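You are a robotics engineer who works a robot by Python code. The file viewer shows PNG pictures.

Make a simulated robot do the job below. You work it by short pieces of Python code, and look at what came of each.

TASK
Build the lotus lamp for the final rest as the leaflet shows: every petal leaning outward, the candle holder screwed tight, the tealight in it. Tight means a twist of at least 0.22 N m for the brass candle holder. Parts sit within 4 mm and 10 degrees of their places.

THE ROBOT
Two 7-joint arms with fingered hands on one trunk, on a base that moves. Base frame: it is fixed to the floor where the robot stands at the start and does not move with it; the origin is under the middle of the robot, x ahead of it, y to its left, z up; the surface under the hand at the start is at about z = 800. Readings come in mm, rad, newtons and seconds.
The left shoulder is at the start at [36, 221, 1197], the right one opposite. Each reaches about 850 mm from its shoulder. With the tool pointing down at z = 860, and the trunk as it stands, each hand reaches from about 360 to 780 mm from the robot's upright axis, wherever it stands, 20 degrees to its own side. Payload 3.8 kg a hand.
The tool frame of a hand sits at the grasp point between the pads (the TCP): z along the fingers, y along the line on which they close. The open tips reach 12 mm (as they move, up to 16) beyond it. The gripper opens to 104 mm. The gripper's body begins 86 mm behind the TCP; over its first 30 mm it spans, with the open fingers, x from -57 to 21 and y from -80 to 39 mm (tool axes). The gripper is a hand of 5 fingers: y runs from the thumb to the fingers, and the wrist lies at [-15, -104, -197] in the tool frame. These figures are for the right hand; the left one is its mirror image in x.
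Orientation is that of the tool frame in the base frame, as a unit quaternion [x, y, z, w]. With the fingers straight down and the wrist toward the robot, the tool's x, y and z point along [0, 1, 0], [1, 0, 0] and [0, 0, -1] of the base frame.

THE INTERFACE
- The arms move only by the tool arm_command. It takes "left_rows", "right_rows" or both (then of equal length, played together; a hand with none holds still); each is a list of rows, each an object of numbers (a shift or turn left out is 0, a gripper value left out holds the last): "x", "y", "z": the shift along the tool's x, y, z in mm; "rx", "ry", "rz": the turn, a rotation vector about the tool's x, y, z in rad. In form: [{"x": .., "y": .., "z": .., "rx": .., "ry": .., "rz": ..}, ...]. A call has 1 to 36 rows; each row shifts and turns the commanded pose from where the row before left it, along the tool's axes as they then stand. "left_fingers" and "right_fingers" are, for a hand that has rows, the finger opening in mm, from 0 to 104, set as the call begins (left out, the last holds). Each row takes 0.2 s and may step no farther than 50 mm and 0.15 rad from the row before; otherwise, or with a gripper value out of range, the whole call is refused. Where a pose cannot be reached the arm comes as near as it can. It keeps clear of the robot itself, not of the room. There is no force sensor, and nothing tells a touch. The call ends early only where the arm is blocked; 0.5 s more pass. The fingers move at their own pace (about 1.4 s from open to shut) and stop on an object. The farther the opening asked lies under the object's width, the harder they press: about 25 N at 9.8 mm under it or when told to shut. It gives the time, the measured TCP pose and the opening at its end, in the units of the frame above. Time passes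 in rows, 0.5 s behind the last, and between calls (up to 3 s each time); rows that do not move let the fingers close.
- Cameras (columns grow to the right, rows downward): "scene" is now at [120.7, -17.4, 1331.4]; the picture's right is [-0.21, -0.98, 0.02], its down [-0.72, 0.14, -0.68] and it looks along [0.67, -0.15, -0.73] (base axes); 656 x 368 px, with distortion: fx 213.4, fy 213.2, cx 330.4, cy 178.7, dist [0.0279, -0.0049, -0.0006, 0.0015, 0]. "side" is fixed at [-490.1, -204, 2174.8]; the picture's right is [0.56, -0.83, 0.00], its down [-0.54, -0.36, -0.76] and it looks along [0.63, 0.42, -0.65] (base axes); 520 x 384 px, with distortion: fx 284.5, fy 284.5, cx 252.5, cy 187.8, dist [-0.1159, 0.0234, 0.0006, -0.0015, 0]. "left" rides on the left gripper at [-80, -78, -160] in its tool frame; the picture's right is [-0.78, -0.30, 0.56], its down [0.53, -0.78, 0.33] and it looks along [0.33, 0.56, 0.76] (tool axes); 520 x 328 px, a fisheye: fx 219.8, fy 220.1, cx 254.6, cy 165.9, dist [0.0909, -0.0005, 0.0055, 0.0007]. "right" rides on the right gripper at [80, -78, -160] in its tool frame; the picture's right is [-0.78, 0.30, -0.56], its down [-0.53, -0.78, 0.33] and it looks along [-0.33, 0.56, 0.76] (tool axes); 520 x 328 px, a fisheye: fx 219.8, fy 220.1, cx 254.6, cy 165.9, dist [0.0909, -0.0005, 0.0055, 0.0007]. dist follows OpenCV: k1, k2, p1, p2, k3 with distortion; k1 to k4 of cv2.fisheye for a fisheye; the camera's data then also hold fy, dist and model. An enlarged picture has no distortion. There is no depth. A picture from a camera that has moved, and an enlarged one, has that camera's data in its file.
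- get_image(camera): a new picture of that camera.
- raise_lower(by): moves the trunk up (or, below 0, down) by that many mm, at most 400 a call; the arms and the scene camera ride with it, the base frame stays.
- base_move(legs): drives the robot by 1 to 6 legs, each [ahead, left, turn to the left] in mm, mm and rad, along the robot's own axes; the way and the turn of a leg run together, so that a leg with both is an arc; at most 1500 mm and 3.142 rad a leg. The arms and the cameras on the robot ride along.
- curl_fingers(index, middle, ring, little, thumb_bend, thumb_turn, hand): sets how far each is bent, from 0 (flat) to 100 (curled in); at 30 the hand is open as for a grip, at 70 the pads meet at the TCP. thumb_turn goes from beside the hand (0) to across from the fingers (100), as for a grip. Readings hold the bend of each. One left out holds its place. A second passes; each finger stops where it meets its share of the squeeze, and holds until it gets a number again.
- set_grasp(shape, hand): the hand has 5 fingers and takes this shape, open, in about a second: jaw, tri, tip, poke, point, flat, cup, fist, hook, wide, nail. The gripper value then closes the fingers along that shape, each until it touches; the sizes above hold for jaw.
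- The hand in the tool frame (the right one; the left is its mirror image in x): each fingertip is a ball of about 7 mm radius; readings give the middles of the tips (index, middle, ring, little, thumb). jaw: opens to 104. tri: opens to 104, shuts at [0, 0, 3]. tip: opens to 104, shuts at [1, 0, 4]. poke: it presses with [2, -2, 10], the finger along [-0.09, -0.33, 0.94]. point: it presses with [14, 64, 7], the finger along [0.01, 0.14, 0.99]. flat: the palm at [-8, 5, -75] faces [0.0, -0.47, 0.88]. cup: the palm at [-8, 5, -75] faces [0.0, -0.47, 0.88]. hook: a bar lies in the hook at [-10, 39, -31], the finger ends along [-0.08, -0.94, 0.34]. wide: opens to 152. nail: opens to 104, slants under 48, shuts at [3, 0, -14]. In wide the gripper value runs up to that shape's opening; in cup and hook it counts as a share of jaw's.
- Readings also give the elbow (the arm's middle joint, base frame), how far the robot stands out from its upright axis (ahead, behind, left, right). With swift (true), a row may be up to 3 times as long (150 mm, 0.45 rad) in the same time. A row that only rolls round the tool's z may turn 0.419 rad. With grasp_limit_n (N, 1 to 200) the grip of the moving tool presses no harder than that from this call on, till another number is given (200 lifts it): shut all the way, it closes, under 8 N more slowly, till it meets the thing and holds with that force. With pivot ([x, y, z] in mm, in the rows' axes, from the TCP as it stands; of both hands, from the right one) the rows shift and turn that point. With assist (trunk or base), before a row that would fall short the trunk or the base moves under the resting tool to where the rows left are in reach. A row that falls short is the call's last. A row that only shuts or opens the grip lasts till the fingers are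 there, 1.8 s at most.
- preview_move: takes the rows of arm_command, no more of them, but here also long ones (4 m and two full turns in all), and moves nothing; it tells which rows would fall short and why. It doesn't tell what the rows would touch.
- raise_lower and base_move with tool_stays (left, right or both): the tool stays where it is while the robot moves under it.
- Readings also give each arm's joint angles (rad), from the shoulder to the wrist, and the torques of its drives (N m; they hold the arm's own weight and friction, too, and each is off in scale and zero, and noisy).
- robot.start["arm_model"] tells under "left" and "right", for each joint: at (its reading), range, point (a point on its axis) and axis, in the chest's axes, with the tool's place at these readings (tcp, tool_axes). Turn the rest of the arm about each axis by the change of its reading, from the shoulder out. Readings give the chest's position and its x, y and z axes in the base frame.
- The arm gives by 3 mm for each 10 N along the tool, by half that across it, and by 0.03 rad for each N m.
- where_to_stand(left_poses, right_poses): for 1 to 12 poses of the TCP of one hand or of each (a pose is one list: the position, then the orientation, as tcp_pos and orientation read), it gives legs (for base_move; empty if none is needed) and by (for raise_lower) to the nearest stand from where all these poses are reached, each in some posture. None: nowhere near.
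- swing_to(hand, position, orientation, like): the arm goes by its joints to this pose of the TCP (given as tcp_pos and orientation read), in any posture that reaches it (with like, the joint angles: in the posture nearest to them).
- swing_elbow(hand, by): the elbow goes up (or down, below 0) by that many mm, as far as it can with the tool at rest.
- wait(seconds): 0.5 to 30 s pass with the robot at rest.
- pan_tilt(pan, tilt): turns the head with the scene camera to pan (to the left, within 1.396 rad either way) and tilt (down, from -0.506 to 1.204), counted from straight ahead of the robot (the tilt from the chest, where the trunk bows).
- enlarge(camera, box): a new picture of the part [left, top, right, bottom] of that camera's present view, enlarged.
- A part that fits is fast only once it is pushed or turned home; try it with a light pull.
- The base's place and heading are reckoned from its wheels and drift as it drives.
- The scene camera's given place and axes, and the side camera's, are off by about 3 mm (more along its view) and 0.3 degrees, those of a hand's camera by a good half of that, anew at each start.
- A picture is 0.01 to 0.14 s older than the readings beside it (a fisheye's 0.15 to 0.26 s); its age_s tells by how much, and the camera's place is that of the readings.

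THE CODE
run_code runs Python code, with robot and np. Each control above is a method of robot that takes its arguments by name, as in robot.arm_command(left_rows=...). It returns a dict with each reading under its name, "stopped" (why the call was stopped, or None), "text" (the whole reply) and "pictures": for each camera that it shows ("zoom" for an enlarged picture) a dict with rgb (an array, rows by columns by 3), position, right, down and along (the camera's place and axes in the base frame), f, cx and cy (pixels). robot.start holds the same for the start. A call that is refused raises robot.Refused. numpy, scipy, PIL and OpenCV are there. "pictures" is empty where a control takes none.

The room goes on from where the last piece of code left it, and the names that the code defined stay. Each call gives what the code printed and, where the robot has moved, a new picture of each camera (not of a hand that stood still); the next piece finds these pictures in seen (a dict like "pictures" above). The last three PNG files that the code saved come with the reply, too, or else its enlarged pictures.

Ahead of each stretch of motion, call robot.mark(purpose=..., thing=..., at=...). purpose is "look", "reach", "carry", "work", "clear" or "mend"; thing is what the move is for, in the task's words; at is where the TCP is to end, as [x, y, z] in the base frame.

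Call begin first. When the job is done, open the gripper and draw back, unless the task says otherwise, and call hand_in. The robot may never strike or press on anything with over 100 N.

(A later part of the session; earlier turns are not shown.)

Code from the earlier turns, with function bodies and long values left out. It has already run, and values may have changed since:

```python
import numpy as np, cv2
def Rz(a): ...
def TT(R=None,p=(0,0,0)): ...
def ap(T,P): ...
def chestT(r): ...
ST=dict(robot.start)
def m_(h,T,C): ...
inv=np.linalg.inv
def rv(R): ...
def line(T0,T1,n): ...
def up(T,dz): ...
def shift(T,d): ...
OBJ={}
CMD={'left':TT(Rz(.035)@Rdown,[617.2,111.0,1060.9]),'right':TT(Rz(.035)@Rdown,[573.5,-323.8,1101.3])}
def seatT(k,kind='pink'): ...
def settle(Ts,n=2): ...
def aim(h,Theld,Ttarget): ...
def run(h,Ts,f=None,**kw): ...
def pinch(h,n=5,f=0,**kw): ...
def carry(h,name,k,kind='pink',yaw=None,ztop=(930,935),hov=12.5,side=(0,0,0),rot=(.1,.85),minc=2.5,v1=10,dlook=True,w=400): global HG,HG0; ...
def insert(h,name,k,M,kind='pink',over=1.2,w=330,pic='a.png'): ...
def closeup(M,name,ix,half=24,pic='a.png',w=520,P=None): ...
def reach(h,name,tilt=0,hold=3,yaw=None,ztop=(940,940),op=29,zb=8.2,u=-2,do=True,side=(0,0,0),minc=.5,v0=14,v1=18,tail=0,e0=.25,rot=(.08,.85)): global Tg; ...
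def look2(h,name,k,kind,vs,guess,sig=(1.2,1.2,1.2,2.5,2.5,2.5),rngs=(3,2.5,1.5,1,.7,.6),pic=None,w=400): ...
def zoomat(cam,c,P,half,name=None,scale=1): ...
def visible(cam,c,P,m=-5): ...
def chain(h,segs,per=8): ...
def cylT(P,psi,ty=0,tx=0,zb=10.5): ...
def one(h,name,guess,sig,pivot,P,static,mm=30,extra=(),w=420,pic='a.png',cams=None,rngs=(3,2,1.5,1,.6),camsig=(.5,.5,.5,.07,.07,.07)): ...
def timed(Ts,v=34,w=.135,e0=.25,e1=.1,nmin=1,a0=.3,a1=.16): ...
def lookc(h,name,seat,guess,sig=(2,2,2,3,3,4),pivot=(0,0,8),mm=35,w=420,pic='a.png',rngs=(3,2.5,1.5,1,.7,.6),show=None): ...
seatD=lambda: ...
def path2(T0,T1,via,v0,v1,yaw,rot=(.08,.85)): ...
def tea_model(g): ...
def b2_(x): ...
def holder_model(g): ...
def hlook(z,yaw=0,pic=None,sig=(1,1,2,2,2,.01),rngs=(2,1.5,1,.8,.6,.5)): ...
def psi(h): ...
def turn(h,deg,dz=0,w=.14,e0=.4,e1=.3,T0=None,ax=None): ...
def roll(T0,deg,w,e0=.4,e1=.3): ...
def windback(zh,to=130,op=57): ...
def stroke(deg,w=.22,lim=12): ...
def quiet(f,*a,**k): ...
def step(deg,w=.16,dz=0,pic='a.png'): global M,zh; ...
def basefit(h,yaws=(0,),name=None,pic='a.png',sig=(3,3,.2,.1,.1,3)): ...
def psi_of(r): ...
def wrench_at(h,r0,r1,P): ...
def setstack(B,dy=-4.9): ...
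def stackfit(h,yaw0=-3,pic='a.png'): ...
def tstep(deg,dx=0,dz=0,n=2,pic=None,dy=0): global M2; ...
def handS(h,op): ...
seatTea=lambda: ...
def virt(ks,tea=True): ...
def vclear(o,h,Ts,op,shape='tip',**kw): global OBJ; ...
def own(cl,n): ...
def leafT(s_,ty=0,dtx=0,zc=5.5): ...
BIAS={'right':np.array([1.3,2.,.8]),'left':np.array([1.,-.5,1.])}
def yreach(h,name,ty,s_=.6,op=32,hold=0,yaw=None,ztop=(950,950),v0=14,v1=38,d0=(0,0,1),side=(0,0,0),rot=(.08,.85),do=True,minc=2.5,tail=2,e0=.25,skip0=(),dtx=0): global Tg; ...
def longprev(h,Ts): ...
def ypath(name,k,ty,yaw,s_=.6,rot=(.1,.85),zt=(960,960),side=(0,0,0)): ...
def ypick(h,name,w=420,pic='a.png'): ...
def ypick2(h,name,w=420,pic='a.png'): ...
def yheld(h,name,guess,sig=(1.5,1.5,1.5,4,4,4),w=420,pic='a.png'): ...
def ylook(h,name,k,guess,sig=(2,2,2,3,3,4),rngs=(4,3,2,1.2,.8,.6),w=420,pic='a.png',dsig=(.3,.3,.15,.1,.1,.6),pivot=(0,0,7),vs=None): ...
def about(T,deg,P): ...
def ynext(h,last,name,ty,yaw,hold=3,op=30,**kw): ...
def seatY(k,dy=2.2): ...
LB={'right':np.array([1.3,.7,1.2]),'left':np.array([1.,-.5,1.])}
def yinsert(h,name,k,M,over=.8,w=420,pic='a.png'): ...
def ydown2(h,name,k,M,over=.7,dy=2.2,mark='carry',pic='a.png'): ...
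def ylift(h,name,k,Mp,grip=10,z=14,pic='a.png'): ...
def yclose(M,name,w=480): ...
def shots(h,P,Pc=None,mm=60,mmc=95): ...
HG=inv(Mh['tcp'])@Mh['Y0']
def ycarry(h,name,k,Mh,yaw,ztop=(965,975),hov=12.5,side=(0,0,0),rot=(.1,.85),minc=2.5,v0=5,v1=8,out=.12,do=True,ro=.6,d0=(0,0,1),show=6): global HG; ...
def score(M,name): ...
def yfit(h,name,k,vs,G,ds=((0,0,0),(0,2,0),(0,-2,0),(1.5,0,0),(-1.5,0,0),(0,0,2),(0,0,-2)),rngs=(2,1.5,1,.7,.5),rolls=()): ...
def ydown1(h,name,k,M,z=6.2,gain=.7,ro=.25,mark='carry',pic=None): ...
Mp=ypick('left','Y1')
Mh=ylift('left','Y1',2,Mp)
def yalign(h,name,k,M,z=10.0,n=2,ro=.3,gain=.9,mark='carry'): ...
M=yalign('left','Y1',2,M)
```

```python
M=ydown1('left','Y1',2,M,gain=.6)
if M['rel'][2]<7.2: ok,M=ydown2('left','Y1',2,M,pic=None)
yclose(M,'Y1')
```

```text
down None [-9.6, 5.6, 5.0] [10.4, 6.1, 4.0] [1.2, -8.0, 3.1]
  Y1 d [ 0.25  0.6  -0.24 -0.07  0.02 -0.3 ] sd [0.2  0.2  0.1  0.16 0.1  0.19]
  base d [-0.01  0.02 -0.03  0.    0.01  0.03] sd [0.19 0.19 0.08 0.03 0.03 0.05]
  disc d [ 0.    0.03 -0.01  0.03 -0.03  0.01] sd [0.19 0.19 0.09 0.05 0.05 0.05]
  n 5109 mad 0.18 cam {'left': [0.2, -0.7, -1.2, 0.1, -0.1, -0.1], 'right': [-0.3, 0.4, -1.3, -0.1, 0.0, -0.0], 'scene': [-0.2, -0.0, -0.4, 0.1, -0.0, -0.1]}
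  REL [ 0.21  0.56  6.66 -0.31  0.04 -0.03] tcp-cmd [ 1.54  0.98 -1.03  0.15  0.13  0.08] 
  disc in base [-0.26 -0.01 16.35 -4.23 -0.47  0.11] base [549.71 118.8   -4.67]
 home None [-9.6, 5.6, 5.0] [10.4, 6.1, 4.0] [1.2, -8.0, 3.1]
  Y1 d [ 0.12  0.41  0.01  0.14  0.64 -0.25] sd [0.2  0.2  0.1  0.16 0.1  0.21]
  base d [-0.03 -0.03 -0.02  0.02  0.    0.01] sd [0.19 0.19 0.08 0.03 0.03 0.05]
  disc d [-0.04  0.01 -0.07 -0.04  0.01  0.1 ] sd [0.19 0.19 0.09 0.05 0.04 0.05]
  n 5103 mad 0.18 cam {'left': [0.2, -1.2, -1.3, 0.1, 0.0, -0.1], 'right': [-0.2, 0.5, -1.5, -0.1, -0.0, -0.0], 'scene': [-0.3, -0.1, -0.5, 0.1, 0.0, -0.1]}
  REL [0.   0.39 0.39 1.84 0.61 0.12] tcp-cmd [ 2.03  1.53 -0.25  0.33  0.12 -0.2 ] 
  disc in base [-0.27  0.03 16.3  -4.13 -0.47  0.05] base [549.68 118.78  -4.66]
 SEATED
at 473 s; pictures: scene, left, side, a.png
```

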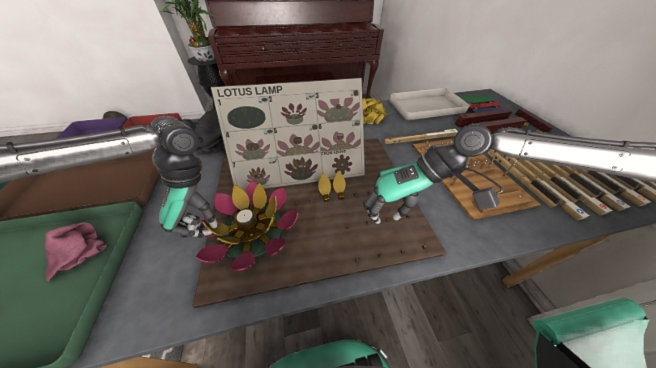

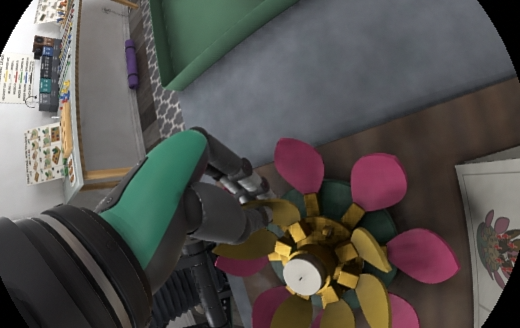

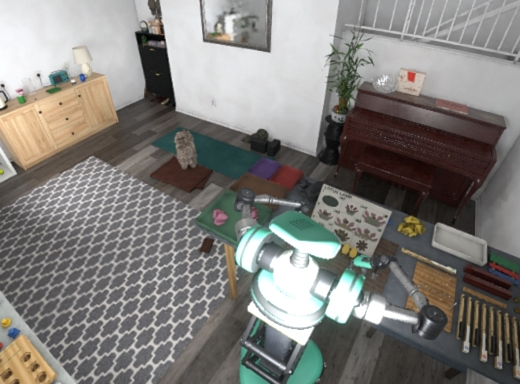

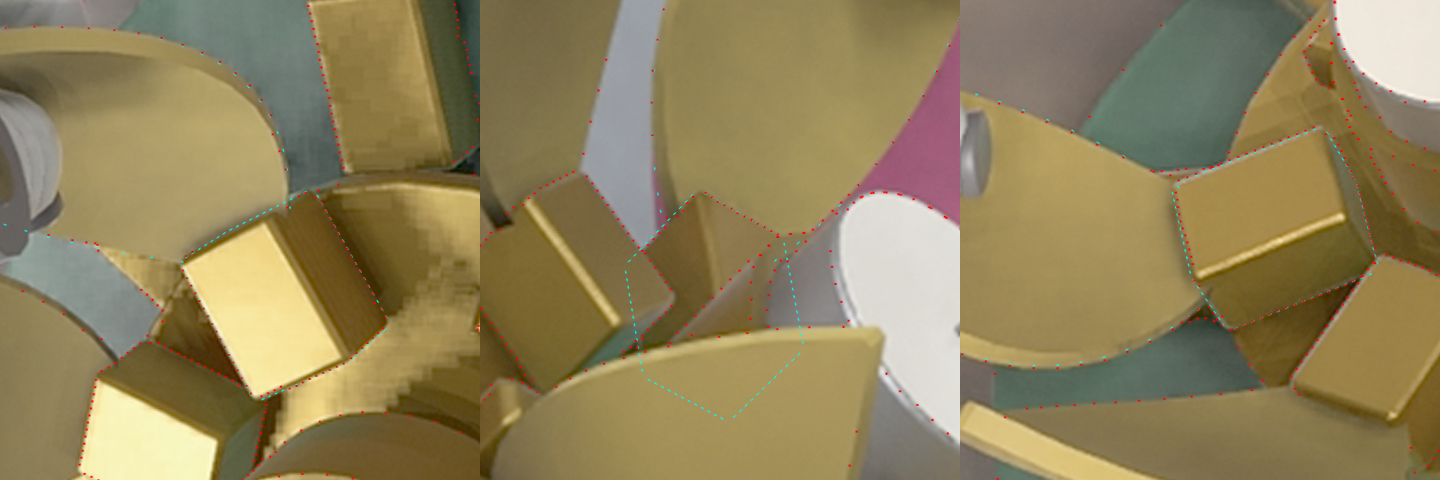

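```python
BIAS['left']=np.array([1.0,-.7,-.8])
ok=ynext('left','Y1','Y2',-17,-107,hold=2,ztop=(995,985),side=(0,0,0),dtx=-2,rot=(.15,.85),minc=6)
if ok: Mp=ypick('left','Y2'); print(ST['left_fingertips'])
```

```text
23 [(12.4, 'Y2', 'middle', 'row62'), (13.1, 'Y1', 'thumb', 'row5'), (14.3, 'leaflet', 'middle', 'row68'), (22.9, 'P1', 'indexnail', 'row0'), (23.2, 'Y3', 'index', 'row68')]
preview 27 rows: every row is in reach
t 479.5 stopped None
 left [655.0, -95.0, 859.1] op 32.1 q [ 1.51  0.1  -1.74  1.04  1.44 -1.    1.14] elbow [ 425.  220. 1148.] ["left joints allow a turn about the tool's z of: [1.222, -0.698]"]
  left off by [ 0.41  0.89 -1.05] [ 0.15 -0.03 -0.01]
  Y2 d [ 0.04  0.07 -0.02 -0.08 -0.08 -0.12] sd [0.12 0.09 0.09 0.22 0.17 0.25]
  n 454 mad 0.09 cam {'left': [-0.6, -1.1, 0.0, 0.0, -0.1, 0.0], 'scene': [0.0, -0.1, -0.1, 0.0, 0.0, -0.0]}
  tcp-cmd [ 2.03 -0.18 -0.82  0.02 -0.3   0.11] leaf mid in tool at z=5.5 (x,y,s) [-0.48 -1.    0.61]
[[-8.8, 21.6, 3.2], [8.3, 21.6, 4.1], [24.6, -7.0, -55.1], [37.0, -9.5, -60.7], [0.1, -23.3, 2.7]]
at 480 s; pictures: scene, left, side, a.png
```

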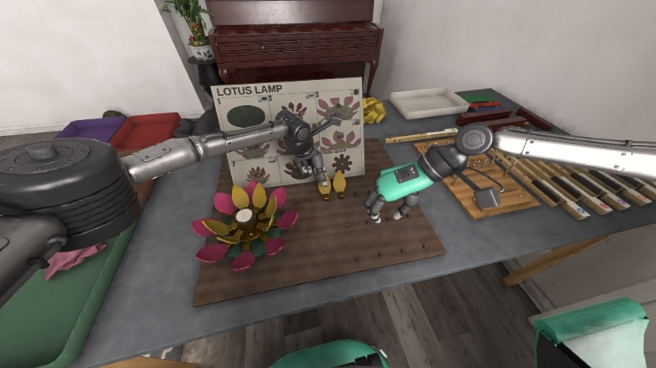

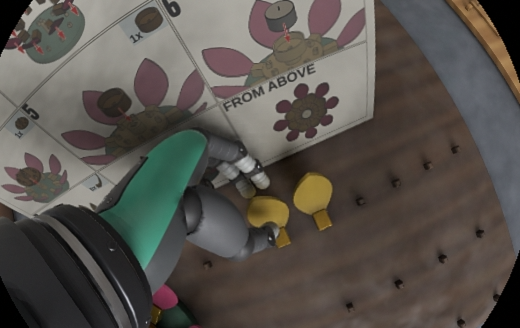

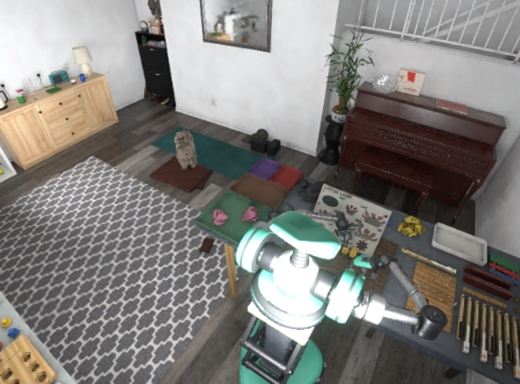

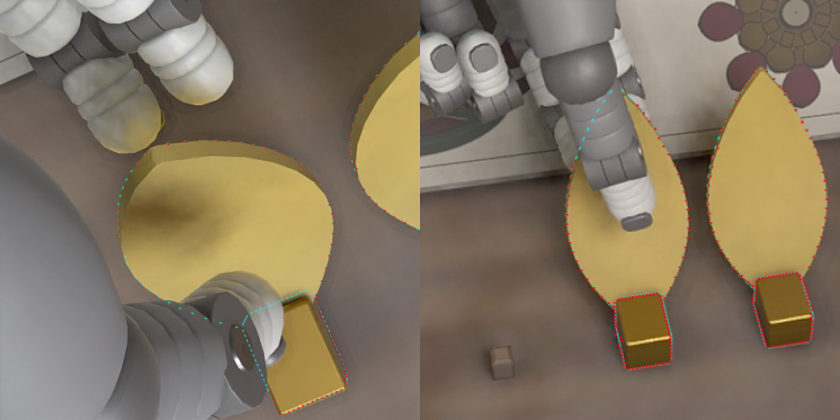

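```python
Mh=ylift('left','Y2',1,Mp)
LB['left']=np.array([1.9,.8,-1.0])
ycarry('left','Y2',1,Mh,58,ztop=(1000,1025),side=(0,0,0),rot=(.12,.8),ro=.8,hov=13,do=False,show=10)
```

```text
pinch None 0.7 [-7.5, 4.2, 3.2] [-0.3, -10.0, 3.8]
 lift None [-8.3, 4.7, 4.2] [9.0, 2.7, 3.7] [0.4, -10.5, 2.6]
  Y2 d [-1.22  0.78  1.62  1.92  0.69  3.31] sd [0.14 0.11 0.25 0.3  0.2  0.31]
  n 460 mad 0.07 cam {'left': [-0.6, -1.2, -0.8, 0.1, -0.0, 0.1], 'scene': [0.2, -0.0, -0.2, 0.0, -0.0, -0.0]}
  in-hand [-1.2  0.8  1.7  1.9  0.6  3.3] rise 16.0 tcp-cmd [ 2.04 -0.17 -0.89  0.06 -0.18  0.09]
17 [(4.1, 'disc', 'held', 'row50'), (5.6, 'holder', 'held', 'row50'), (8.6, 'Y1', 'held', 'row50'), (8.6, 'Y5', 'held', 'row50'), (8.9, 'tea', 'held', 'row50'), (12.4, 'Y3', 'held', 'row0'), (18.5, 'table', 'held', 'row0'), (20.2, 'P0', 'held', 'row50'), (20.9, 'Y3', 'indexnail', 'row0'), (21.1, 'P1', 'held', 'row50')]
at 483 s; pictures: scene, left, side, a.png
```

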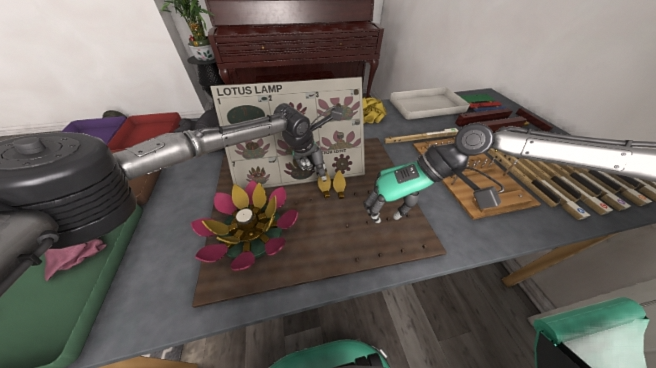

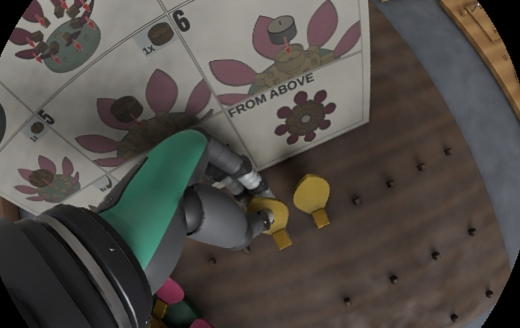

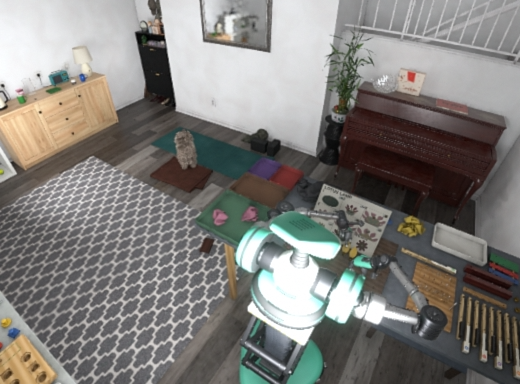

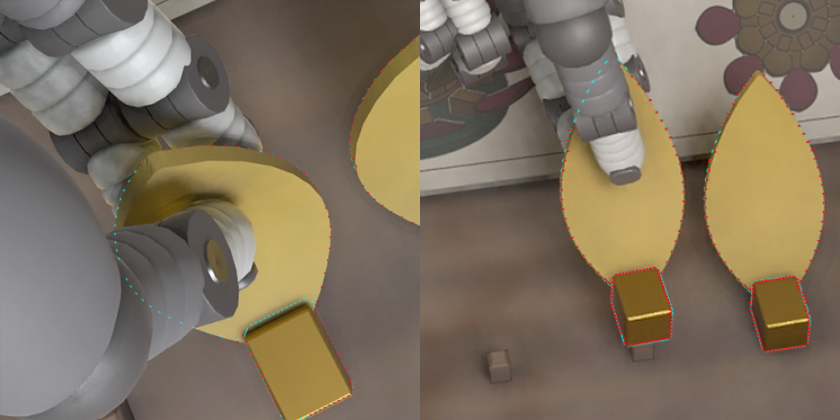

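```python
M=ycarry('left','Y2',1,Mh,55,ztop=(1000,1020),side=(0,0,0),rot=(.12,.8),ro=.8,hov=13,v1=30,show=10,minc=3)
if M is not None:
    M=yfit('left','Y2',1,M['vs'],M['tcp']@HG,ds=((0,0,0),(0,-1.5,0),(0,1.5,0)),rolls=(-2,2)); yclose(M,'Y2')
    D=inv(HG)@inv(M['tcp'])@M['Y2']; print('  in-hand',np.r_[ap(D,[35,0,44])-[35,0,44],np.degrees(rv(D[:3,:3]))].round(1))
```

```text
17 [(4.1, 'disc', 'held', 'row50'), (5.6, 'holder', 'held', 'row50'), (8.6, 'Y1', 'held', 'row50'), (8.6, 'Y5', 'held', 'row50'), (8.9, 'tea', 'held', 'row50'), (12.4, 'Y3', 'held', 'row0'), (18.6, 'table', 'held', 'row0'), (20.2, 'P0', 'held', 'row50'), (20.9, 'Y3', 'indexnail', 'row0'), (21.1, 'P1', 'held', 'row50')]
preview 19 rows: every row is in reach
t 487.3 stopped None
 left [587.0, 184.6, 907.5] op 1.7 q [ 1.71  1.03 -1.87  2.03  1.09 -1.21  2.24] elbow [ 307.  456. 1195.] ["left joints allow a turn about the tool's z of: [1.222, -1.396]"]
  left off by [ 0.58  0.05 -0.67] [ 0.12 -0.12  0.06]
  [-8.5, 5.8, 2.5] [9.0, 2.7, 3.7] [0.4, -10.5, 2.6]
  Y2 d [-0.47 -0.59  0.14  0.13  0.56  1.7 ] sd [0.2  0.2  0.14 0.19 0.13 0.21]
  base d [ 0.04 -0.   -0.02  0.01 -0.   -0.09] sd [0.19 0.19 0.08 0.03 0.03 0.05]
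  disc d [-0.15 -0.05  0.03 -0.14  0.05 -0.02] sd [0.19 0.19 0.09 0.04 0.04 0.05]
  n 5190 mad 0.17 cam {'left': [-0.3, -1.1, 0.2, 0.1, -0.1, -0.1], 'right': [-0.4, 0.4, -0.7, -0.1, 0.0, 0.0], 'scene': [-0.3, -0.1, 0.1, 0.0, 0.0, -0.0]}
  REL [ 0.37 -0.74 13.21  1.72  0.4   0.14] tcp-cmd [ 1.41  0.52 -1.52  0.46 -0.21  0.24] 
  disc in base [-0.47 -0.   16.34 -4.07 -0.41 -0.1 ] base [549.73 118.77  -4.75]
  in-hand [0.3 0.1 0.4 0.1 1.1 1.5]
   [ 0.38 -0.74 13.23  1.7   0.36  0.13] 5189 0.171
   [ 0.37 -0.75 13.24  1.71  0.37  0.14] 5187 0.17
   [ 0.41 -0.73 13.15  1.58  0.33  0.07] 5188 0.171
   [ 0.38 -0.75 13.23  1.7   0.37  0.13] 5187 0.171
   [ 0.39 -0.74 13.2   1.65  0.35  0.11] 5189 0.171
  BEST [ 0.38 -0.74 13.23  1.7   0.36  0.13] tcp-cmd [ 1.38  0.51 -1.48  0.46 -0.2   0.24]
  in-hand [0.3 0.1 0.3 0.1 1.1 1.4]
at 487 s; pictures: scene, left, side, a.png
```

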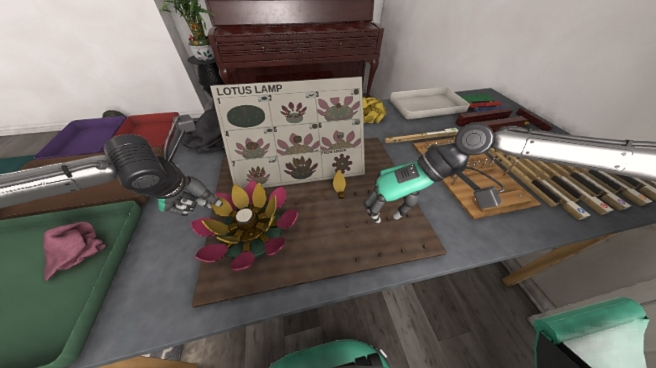

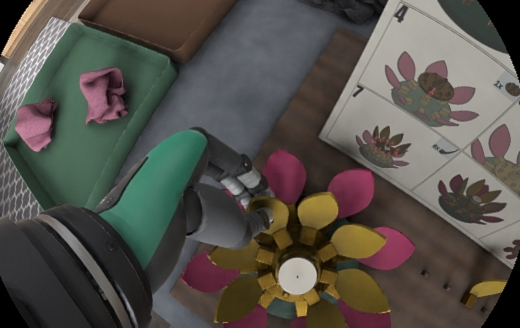

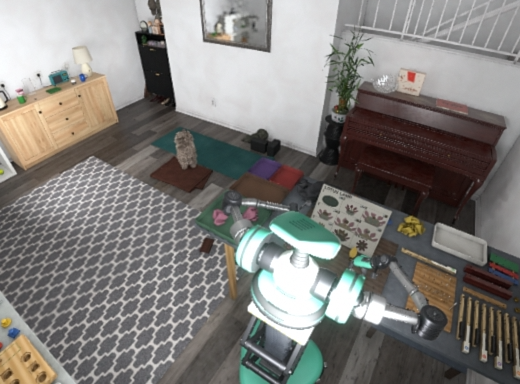

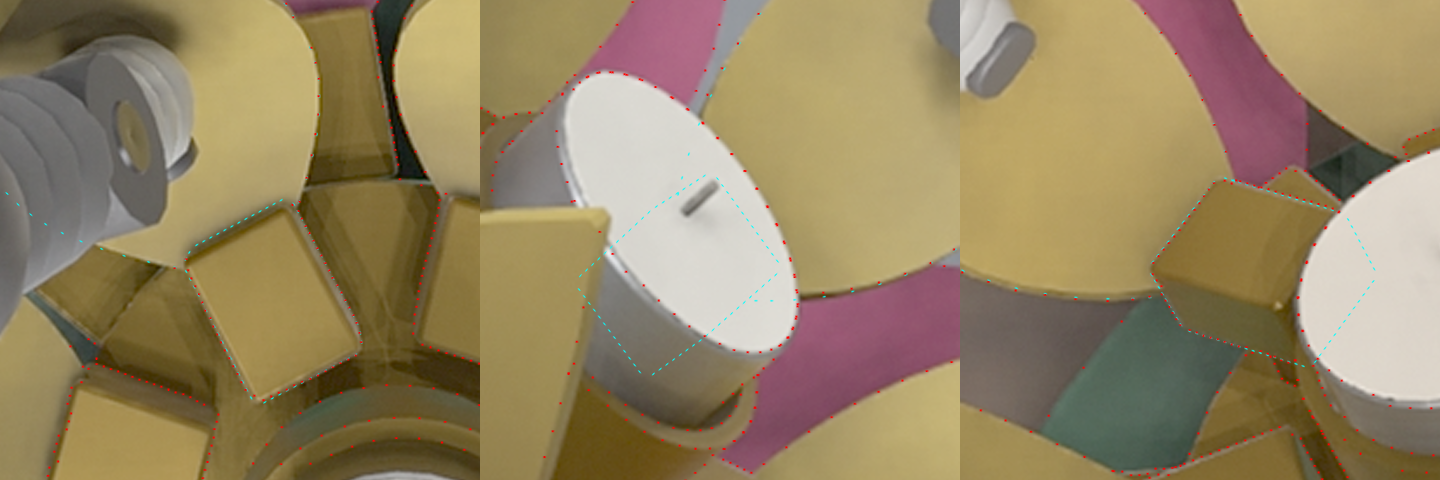

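```python
M=ydown1('left','Y2',1,M,gain=.9)
if M['rel'][2]<7.2: ok,M=ydown2('left','Y2',1,M,pic=None)
yclose(M,'Y2')
```

```text
down None [-8.4, 5.3, 3.6] [9.0, 2.7, 3.7] [0.4, -10.5, 2.6]
  Y2 d [ 0.39  0.37 -0.59  0.03  0.81 -0.18] sd [0.2  0.2  0.14 0.2  0.14 0.22]
  base d [-0.08  0.04 -0.01  0.   -0.01  0.  ] sd [0.19 0.19 0.08 0.03 0.03 0.05]
  disc d [-0.09  0.04  0.01 -0.03  0.02  0.06] sd [0.19 0.19 0.09 0.04 0.04 0.05]
  n 5231 mad 0.17 cam {'left': [0.6, -1.0, -0.0, 0.1, -0.1, -0.1], 'right': [-0.4, 0.8, -1.0, -0.1, 0.0, -0.0], 'scene': [-0.6, -0.0, 0.0, 0.0, 0.0, -0.0]}
  REL [ 0.28  0.21  6.33 -0.24  0.78  0.02] tcp-cmd [ 1.44  1.02 -1.22  0.23  0.09  0.22] 
  disc in base [-0.5  -0.02 16.36 -4.01 -0.35 -0.19] base [549.61 118.8   -4.74]
 home None [-8.4, 5.3, 3.6] [9.0, 2.7, 3.7] [0.4, -10.5, 2.6]
  Y2 d [-0.15  0.54 -0.03  1.03  1.18 -0.32] sd [0.2  0.2  0.14 0.19 0.13 0.22]
  base d [ 0.04  0.01  0.02 -0.   -0.   -0.03] sd [0.19 0.19 0.08 0.03 0.03 0.05]
  disc d [ 0.01  0.05 -0.02 -0.   -0.    0.48] sd [0.19 0.19 0.09 0.04 0.04 0.05]
  n 5272 mad 0.17 cam {'left': [-0.0, -0.3, 1.1, 0.1, -0.2, -0.1], 'right': [-0.4, 0.7, -1.2, -0.1, 0.0, -0.0], 'scene': [-0.6, -0.1, -0.2, 0.0, 0.0, -0.0]}
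  REL [-0.36  0.39  0.29  1.41  1.19  1.04] tcp-cmd [ 1.9   0.77 -0.31  0.22  0.07  0.11] 
  disc in base [-0.53  0.01 16.32 -3.5  -0.35 -0.19] base [549.65 118.81  -4.77]
 SEATED
at 490 s; pictures: scene, left, side, a.png
```

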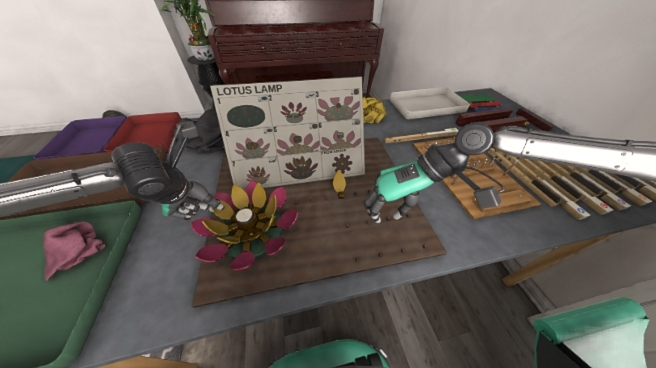

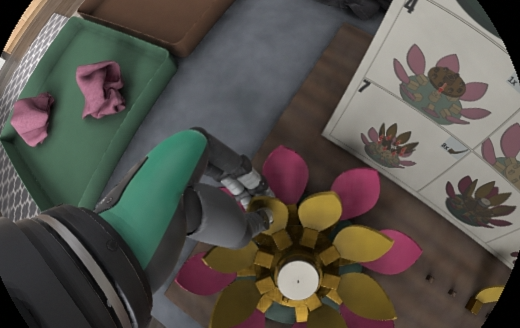

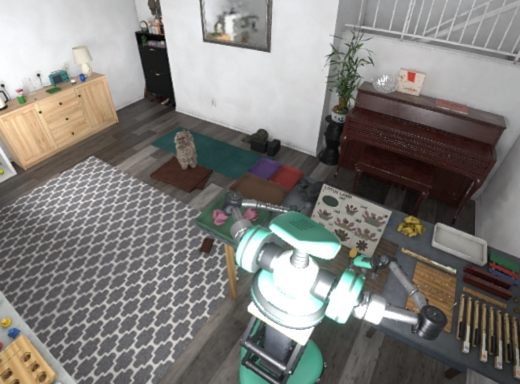

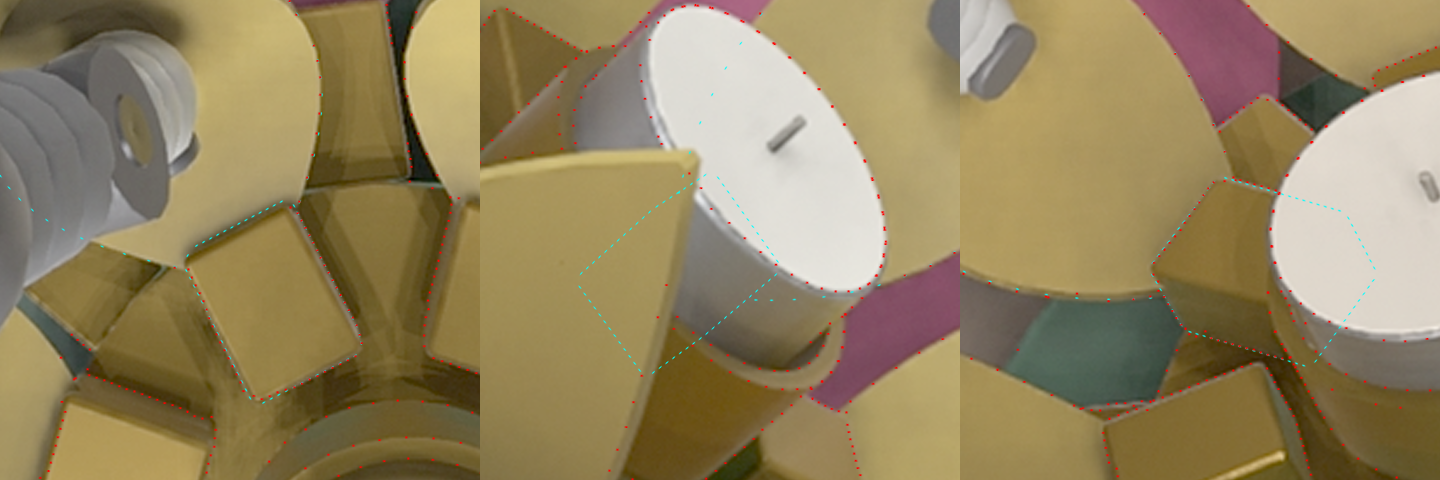

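```python
BIAS['left']=np.array([1.6,-.3,-.8]); C=chestT(ST)
for ty in (-20,-26,-32): print(ty,m_('left',OBJ['Y3']['T']@leafT(.6,ty,-2),C),[m_('left',seatY(4,d)@leafT(.6,ty,-2),C) for d in(-5,0,6)])
ok=ynext('left','Y2','Y3',-26,-55,hold=2,ztop=(995,975),side=(0,0,0),dtx=-2,rot=(.15,.85),minc=6,do=False)
A,P_=ypath('Y3',4,-26,-166,zt=(1000,1020),side=(-40,0,0)); print(longprev('left',[up(CMD['left'],70),up(A,100),A]+chain('left',[P_],16))[:330])
```

```text
-20 0.37 [0.53, 0.54, 0.54]
-26 0.45 [0.47, 0.48, 0.48]
-32 0.51 [0.43, 0.43, 0.44]
19 [(11.7, 'Y3', 'middle', 'row50'), (12.0, 'Y2', 'thumb', 'row5'), (14.4, 'leaflet', 'middle', 'row56'), (21.5, 'P0', 'indexnail', 'row0'), (23.6, 'Y1', 'little', 'row0')]
preview 23 rows: every row is in reach
NOT RUN
every row is in reach
at 490 s; pictures: scene, side
```

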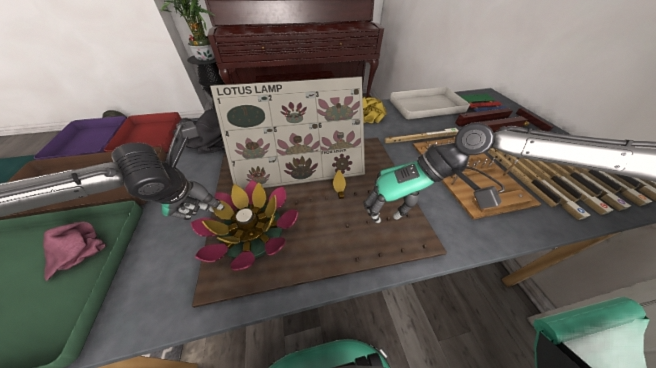

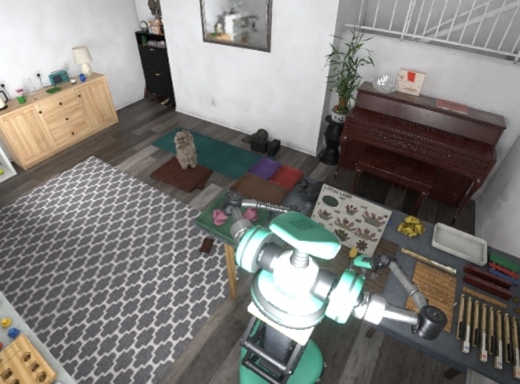

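```python
ok=ynext('left','Y2','Y3',-24,-55,hold=2,ztop=(995,975),side=(0,0,0),dtx=-2,rot=(.15,.85),minc=6)
if ok: Mp=ypick('left','Y3'); print(ST['left_fingertips'])
```

```text
19 [(11.8, 'Y3', 'middle', 'row50'), (12.0, 'Y2', 'thumb', 'row5'), (14.6, 'leaflet', 'middle', 'row56'), (21.5, 'P0', 'indexnail', 'row0'), (23.6, 'Y1', 'little', 'row0')]
preview 23 rows: every row is in reach
t 495.9 stopped None
 left [653.5, -141.7, 858.8] op 31.0 q [ 1.48  0.02 -1.72  0.96  1.47 -0.91  1.18] elbow [ 422.  197. 1138.] ["left joints allow a turn about the tool's z of: [1.222, -0.524]"]
  left off by [-0.09  0.04 -1.13] [0.05 0.15 0.03]
  Y3 d [-0.   -0.01 -0.   -0.03 -0.02 -0.48] sd [0.29 0.29 0.1  0.25 0.24 0.25]
  n 210 mad 0.12 cam {'left': [-0.2, -0.2, 0.1, 0.0, 0.0, -0.1], 'scene': [0.1, -0.2, -0.5, 0.0, 0.0, 0.1]}
  tcp-cmd [ 1.28 -0.63 -1.21  0.06  0.1   0.24] leaf mid in tool at z=5.5 (x,y,s) [0.07 0.1  0.59]
[[-9.5, 22.2, 4.7], [8.8, 22.2, 4.1], [25.0, -8.0, -54.9], [35.7, -9.3, -61.9], [-0.1, -22.8, 2.9]]
at 496 s; pictures: scene, left, side, a.png
```

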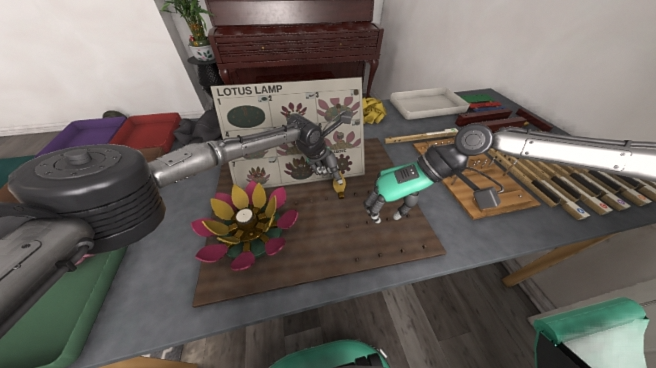

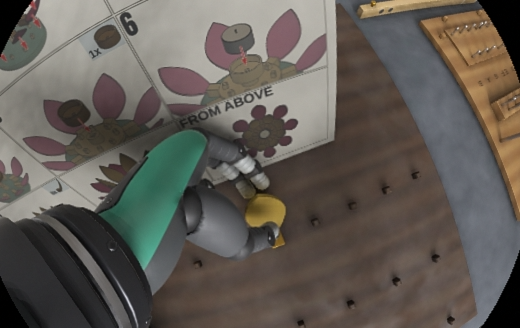

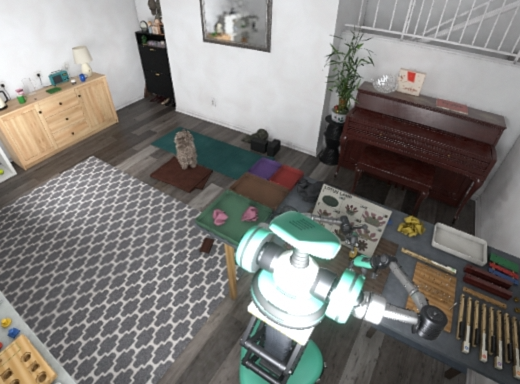

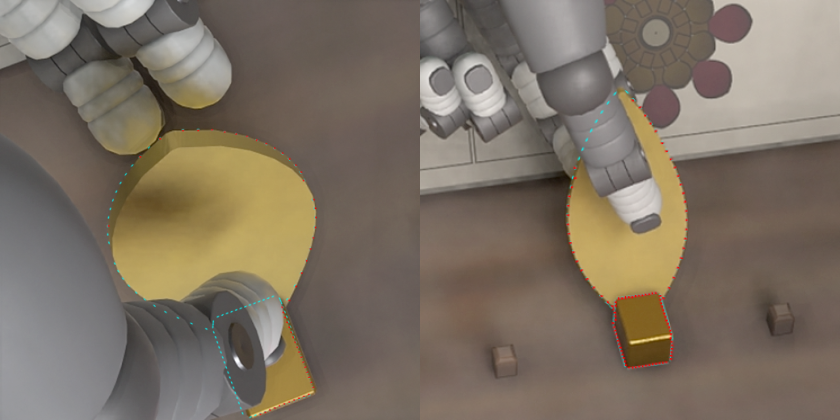

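```python
for nm,(x,y) in dict(w1=(618.4,-51.9),w2=(618.1,-98.0),w4=(617.5,-189.9),w5=(617.2,-236.1)).items(): OBJ[nm]=dict(m='wpeg',T=TT(Rz(-.4),[x-1.45,y,810.3]))
Mh=ylift('left','Y3',4,Mp)
LB['left']=np.array([-1.0,-.3,-1.4])
for sd in ((-40,0,0),(-70,-20,0)):
    ycarry('left','Y3',4,Mh,-166,ztop=(1000,1015),side=sd,rot=(.08,.75),ro=1.0,hov=13.5,v1=30,do=False,show=10)
```

```text
pinch None 1.2 [-8.7, 5.0, 4.0] [0.2, -10.2, 1.7]
 lift None [-8.7, 5.0, 4.0] [8.8, 3.5, 3.6] [0.2, -10.2, 1.7]
  Y3 d [-1.93  1.32  2.78  2.1   0.75  2.21] sd [0.17 0.13 0.24 0.34 0.24 0.32]
  n 412 mad 0.14 cam {'left': [-0.8, -0.8, -0.6, 0.0, 0.0, -0.0], 'scene': [-0.0, -0.2, -1.0, 0.0, 0.0, 0.0]}
  in-hand [-2.   0.6  2.8  2.   0.9  2.2] rise 17.2 tcp-cmd [ 1.36  0.1  -1.25  0.16 -0.03  0.21]
31 [(4.6, 'disc', 'held', 'row92'), (5.7, 'holder', 'held', 'row92'), (8.6, 'Y0', 'held', 'row92'), (8.9, 'Y4', 'held', 'row92'), (8.9, 'tea', 'held', 'row92'), (19.7, 'table', 'held', 'row0'), (20.3, 'P4', 'held', 'row92'), (21.3, 'P6', 'held', 'row92'), (22.3, 'Y0', 'little', 'row92'), (22.8, 'base', 'held', 'row92')]
31 [(4.6, 'disc', 'held', 'row92'), (5.7, 'holder', 'held', 'row92'), (8.6, 'Y0', 'held', 'row92'), (8.9, 'Y4', 'held', 'row92'), (8.9, 'tea', 'held', 'row92'), (19.7, 'table', 'held', 'row0'), (20.3, 'P4', 'held', 'row92'), (21.3, 'P6', 'held', 'row92'), (22.3, 'Y0', 'little', 'row92'), (22.8, 'base', 'held', 'row92')]
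at 500 s; pictures: scene, left, side, a.png
```

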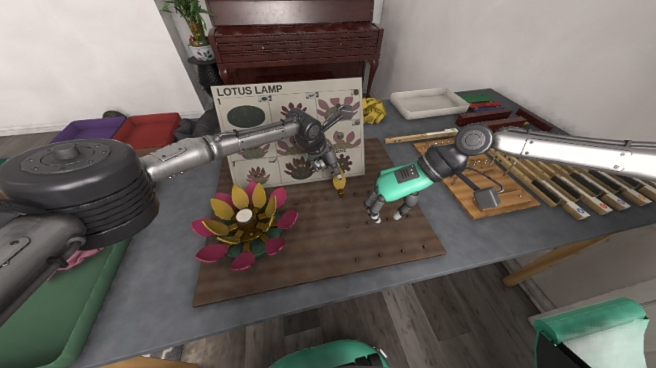

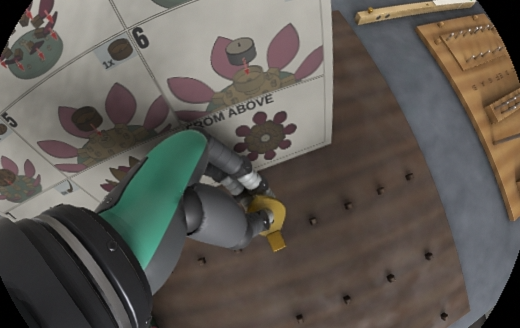

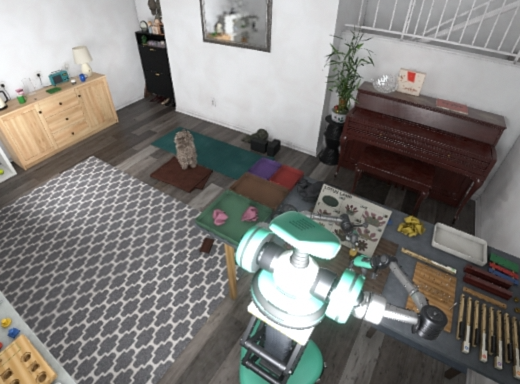

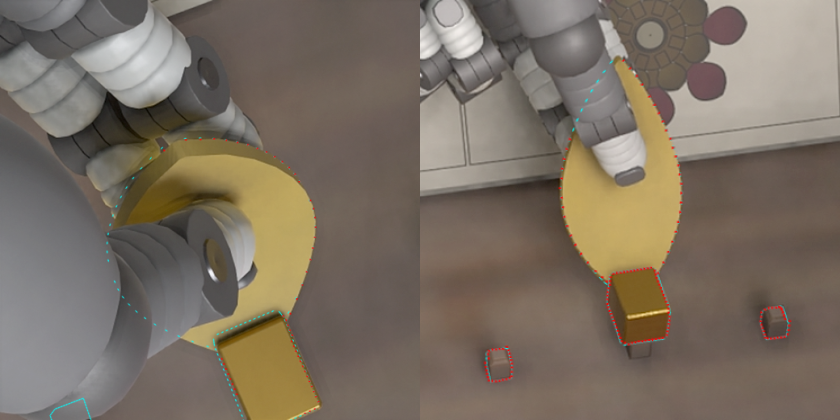

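```python
for nm in ('w1','w2','w4','w5'): del OBJ[nm]
M=ycarry('left','Y3',4,Mh,-168,ztop=(995,1010),side=(-40,0,0),rot=(.08,.78),ro=1.0,hov=13.5,v1=30,show=14,minc=3)
if M is not None:
    M=yfit('left','Y3',4,M['vs'],M['tcp']@HG,ds=((0,0,0),(0,-1.5,0),(0,1.5,0)),rolls=(-2,2)); yclose(M,'Y3')
    D=inv(HG)@inv(M['tcp'])@M['Y3']; print('  in-hand',np.r_[ap(D,[35,0,44])-[35,0,44],np.degrees(rv(D[:3,:3]))].round(1))
```

```text
30 [(4.6, 'disc', 'held', 'row89'), (5.7, 'holder', 'held', 'row89'), (8.6, 'Y0', 'held', 'row89'), (8.9, 'Y4', 'held', 'row89'), (8.9, 'tea', 'held', 'row89'), (19.7, 'table', 'held', 'row0'), (20.3, 'P4', 'held', 'row89'), (21.3, 'P6', 'held', 'row89'), (22.3, 'Y0', 'little', 'row89'), (22.8, 'base', 'held', 'row89'), (24.0, 'leaflet', 'middle', 'row0'), (24.8, 'spacer', 'held', 'row89'), (27.7, 'Y6', 'held', 'row60'), (29.1, 'P6', 'ring', 'row89')]
preview 32 rows: every row is in reach
t 506.2 stopped None
 left [475.8, 98.3, 905.9] op 0.8 q [ 1.65  0.39 -1.82  1.7   1.8  -1.7  -1.42] elbow [ 415.  306. 1188.] ["left joints allow a turn about the tool's z of: [1.92, -2.793]"]
  left off by [-0.22 -0.68 -1.04] [-0.15  0.27 -0.11]
  [-8.7, 5.0, 4.0] [8.7, 3.8, 3.5] [0.0, -9.0, 1.8]
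  Y3 d [-1.84 -0.96 -0.01 -0.94  0.99  1.32] sd [0.21 0.2  0.13 0.28 0.12 0.28]
  base d [-0.09 -0.09  0.06  0.   -0.   -0.07] sd [0.19 0.19 0.08 0.03 0.03 0.06]
  disc d [ 0.11  0.1  -0.17 -0.04  0.01 -0.05] sd [0.19 0.19 0.09 0.05 0.05 0.06]
  n 4331 mad 0.18 cam {'left': [0.1, -0.5, -0.8, -0.0, -0.0, -0.1], 'right': [-0.4, 0.4, 0.0, -0.1, 0.0, 0.1], 'scene': [-0.0, -0.2, -0.2, -0.0, 0.0, 0.0]}
  REL [-0.84 -0.94 13.65  1.37  1.03 -0.96] tcp-cmd [ 0.6  -0.55 -1.18  0.02  0.19  0.06] 
  disc in base [-0.32  0.19 16.09 -3.48 -0.34 -0.23] base [549.55 118.72  -4.84]
  in-hand [ 0.3 -0.2 -0.8 -0.9  1.2  1.3]
   [-0.83 -0.94 13.7   1.37  1.04 -0.99] 4327 0.184
   [-0.84 -0.94 13.69  1.37  1.04 -1.  ] 4329 0.183
   [-0.83 -0.95 13.7   1.35  1.04 -1.02] 4326 0.184
   [-0.83 -0.95 13.69  1.35  1.04 -1.03] 4329 0.183
   [-0.83 -0.94 13.69  1.37  1.04 -0.99] 4329 0.184
  BEST [-0.84 -0.94 13.69  1.37  1.04 -1.  ] tcp-cmd [ 0.63 -0.53 -1.18  0.01  0.19  0.05]
  in-hand [ 0.3 -0.2 -0.9 -0.9  1.2  1.3]
at 506 s; pictures: scene, left, side, a.png
```

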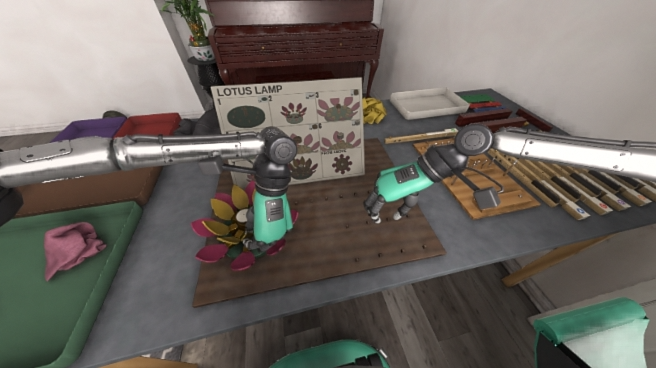

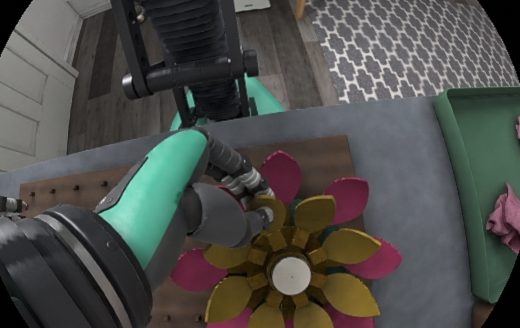

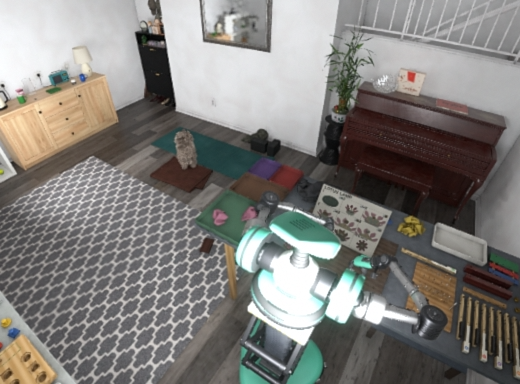

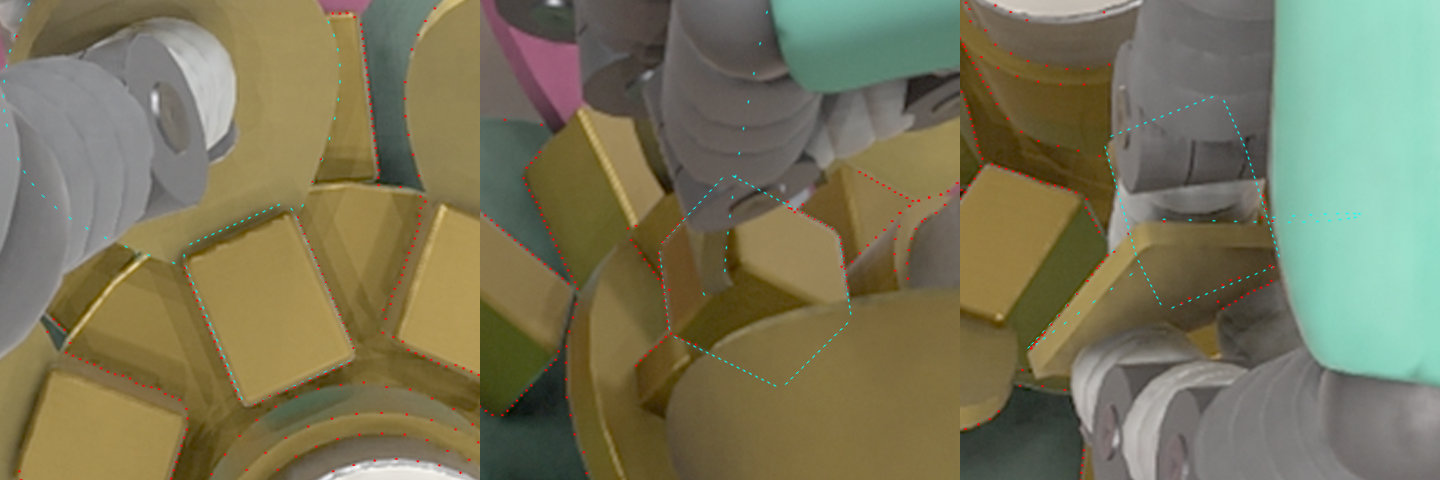

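```python
M=yalign('left','Y3',4,M,z=10.2,gain=.9)
```

```text
align None [-8.7, 5.0, 4.0] [8.7, 3.8, 3.5] [0.0, -9.0, 1.8]
  Y3 d [-0.51 -0.93 -0.06  0.45  0.17  0.42] sd [0.2  0.2  0.12 0.29 0.11 0.29]
  base d [ 0.02  0.09 -0.01  0.    0.   -0.02] sd [0.19 0.19 0.08 0.03 0.03 0.06]
  disc d [ 0.04  0.06  0.01 -0.03  0.02 -0.04] sd [0.19 0.19 0.09 0.05 0.05 0.06]
  n 4353 mad 0.18 cam {'left': [-1.0, -0.2, -0.1, -0.1, -0.1, -0.1], 'right': [-0.4, 0.1, -0.1, -0.0, 0.0, 0.1], 'scene': [-0.2, -0.2, -0.1, -0.0, 0.0, 0.0]}
  REL [-0.17 -0.76 10.11  0.46  0.2   0.44] tcp-cmd [ 0.62  0.3  -1.03  0.01  0.32  0.12] 
  disc in base [-0.26  0.18 16.04 -3.51 -0.32 -0.27] base [549.58 118.81  -4.86]
at 507 s; pictures: scene, side, a.png
```

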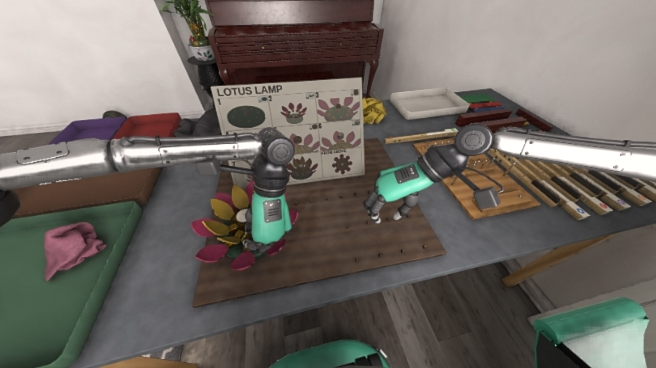

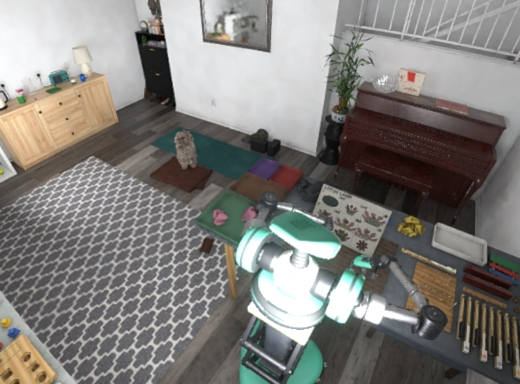

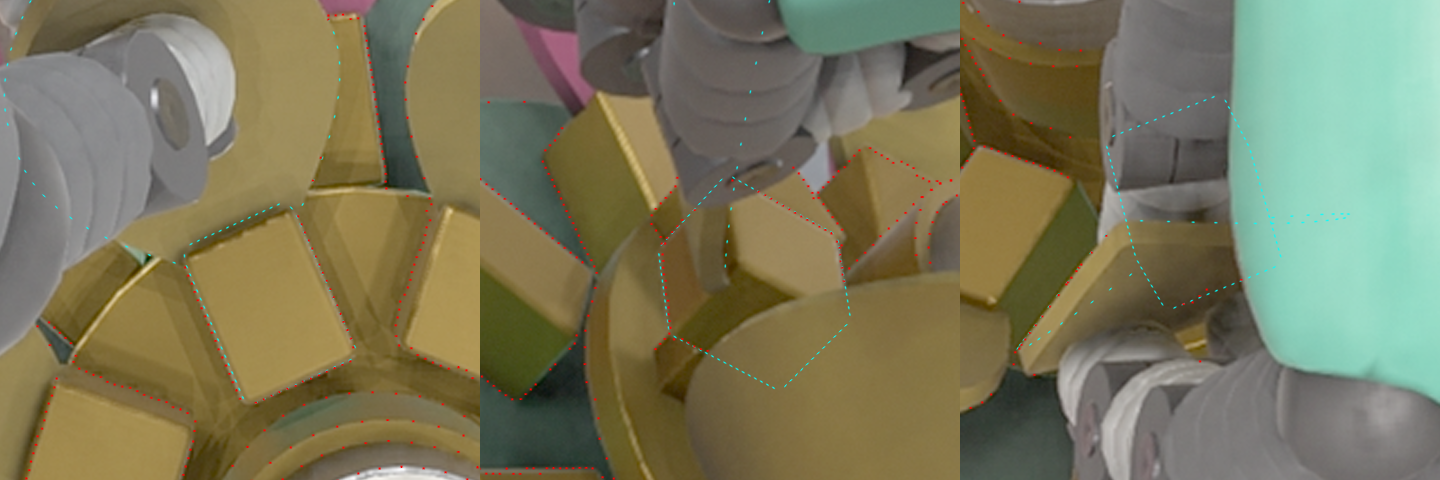

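```python
M=ydown1('left','Y3',4,M,gain=.9)
if M['rel'][2]<7.2: ok,M=ydown2('left','Y3',4,M,dy=.5,pic=None)
yclose(M,'Y3')
```

```text
down None [-8.2, 6.8, 3.8] [8.7, 3.8, 3.5] [0.0, -9.0, 1.8]
  Y3 d [-0.18 -0.03  1.5   0.21  2.7  -0.19] sd [0.2  0.2  0.12 0.26 0.11 0.25]
  base d [ 0.06  0.11  0.01 -0.   -0.    0.  ] sd [0.19 0.19 0.08 0.03 0.03 0.06]
  disc d [ 0.05  0.09 -0.06 -0.04 -0.01  0.03] sd [0.19 0.19 0.09 0.05 0.05 0.06]
  n 4306 mad 0.19 cam {'left': [-0.4, -0.5, -0.2, 0.0, -0.0, -0.1], 'right': [-0.3, 0.4, -0.8, -0.1, 0.0, 0.1], 'scene': [-0.1, -0.3, -0.0, -0.0, -0.0, 0.0]}
  REL [-0.43  0.08  8.47 -0.21  2.71  0.17] tcp-cmd [-0.4   0.16 -1.2   0.12 -0.08  0.02] 
  disc in base [-0.26  0.16 15.97 -3.49 -0.33 -0.31] base [549.66 118.91  -4.86]
at 508 s; pictures: scene, left, side, a.png
```

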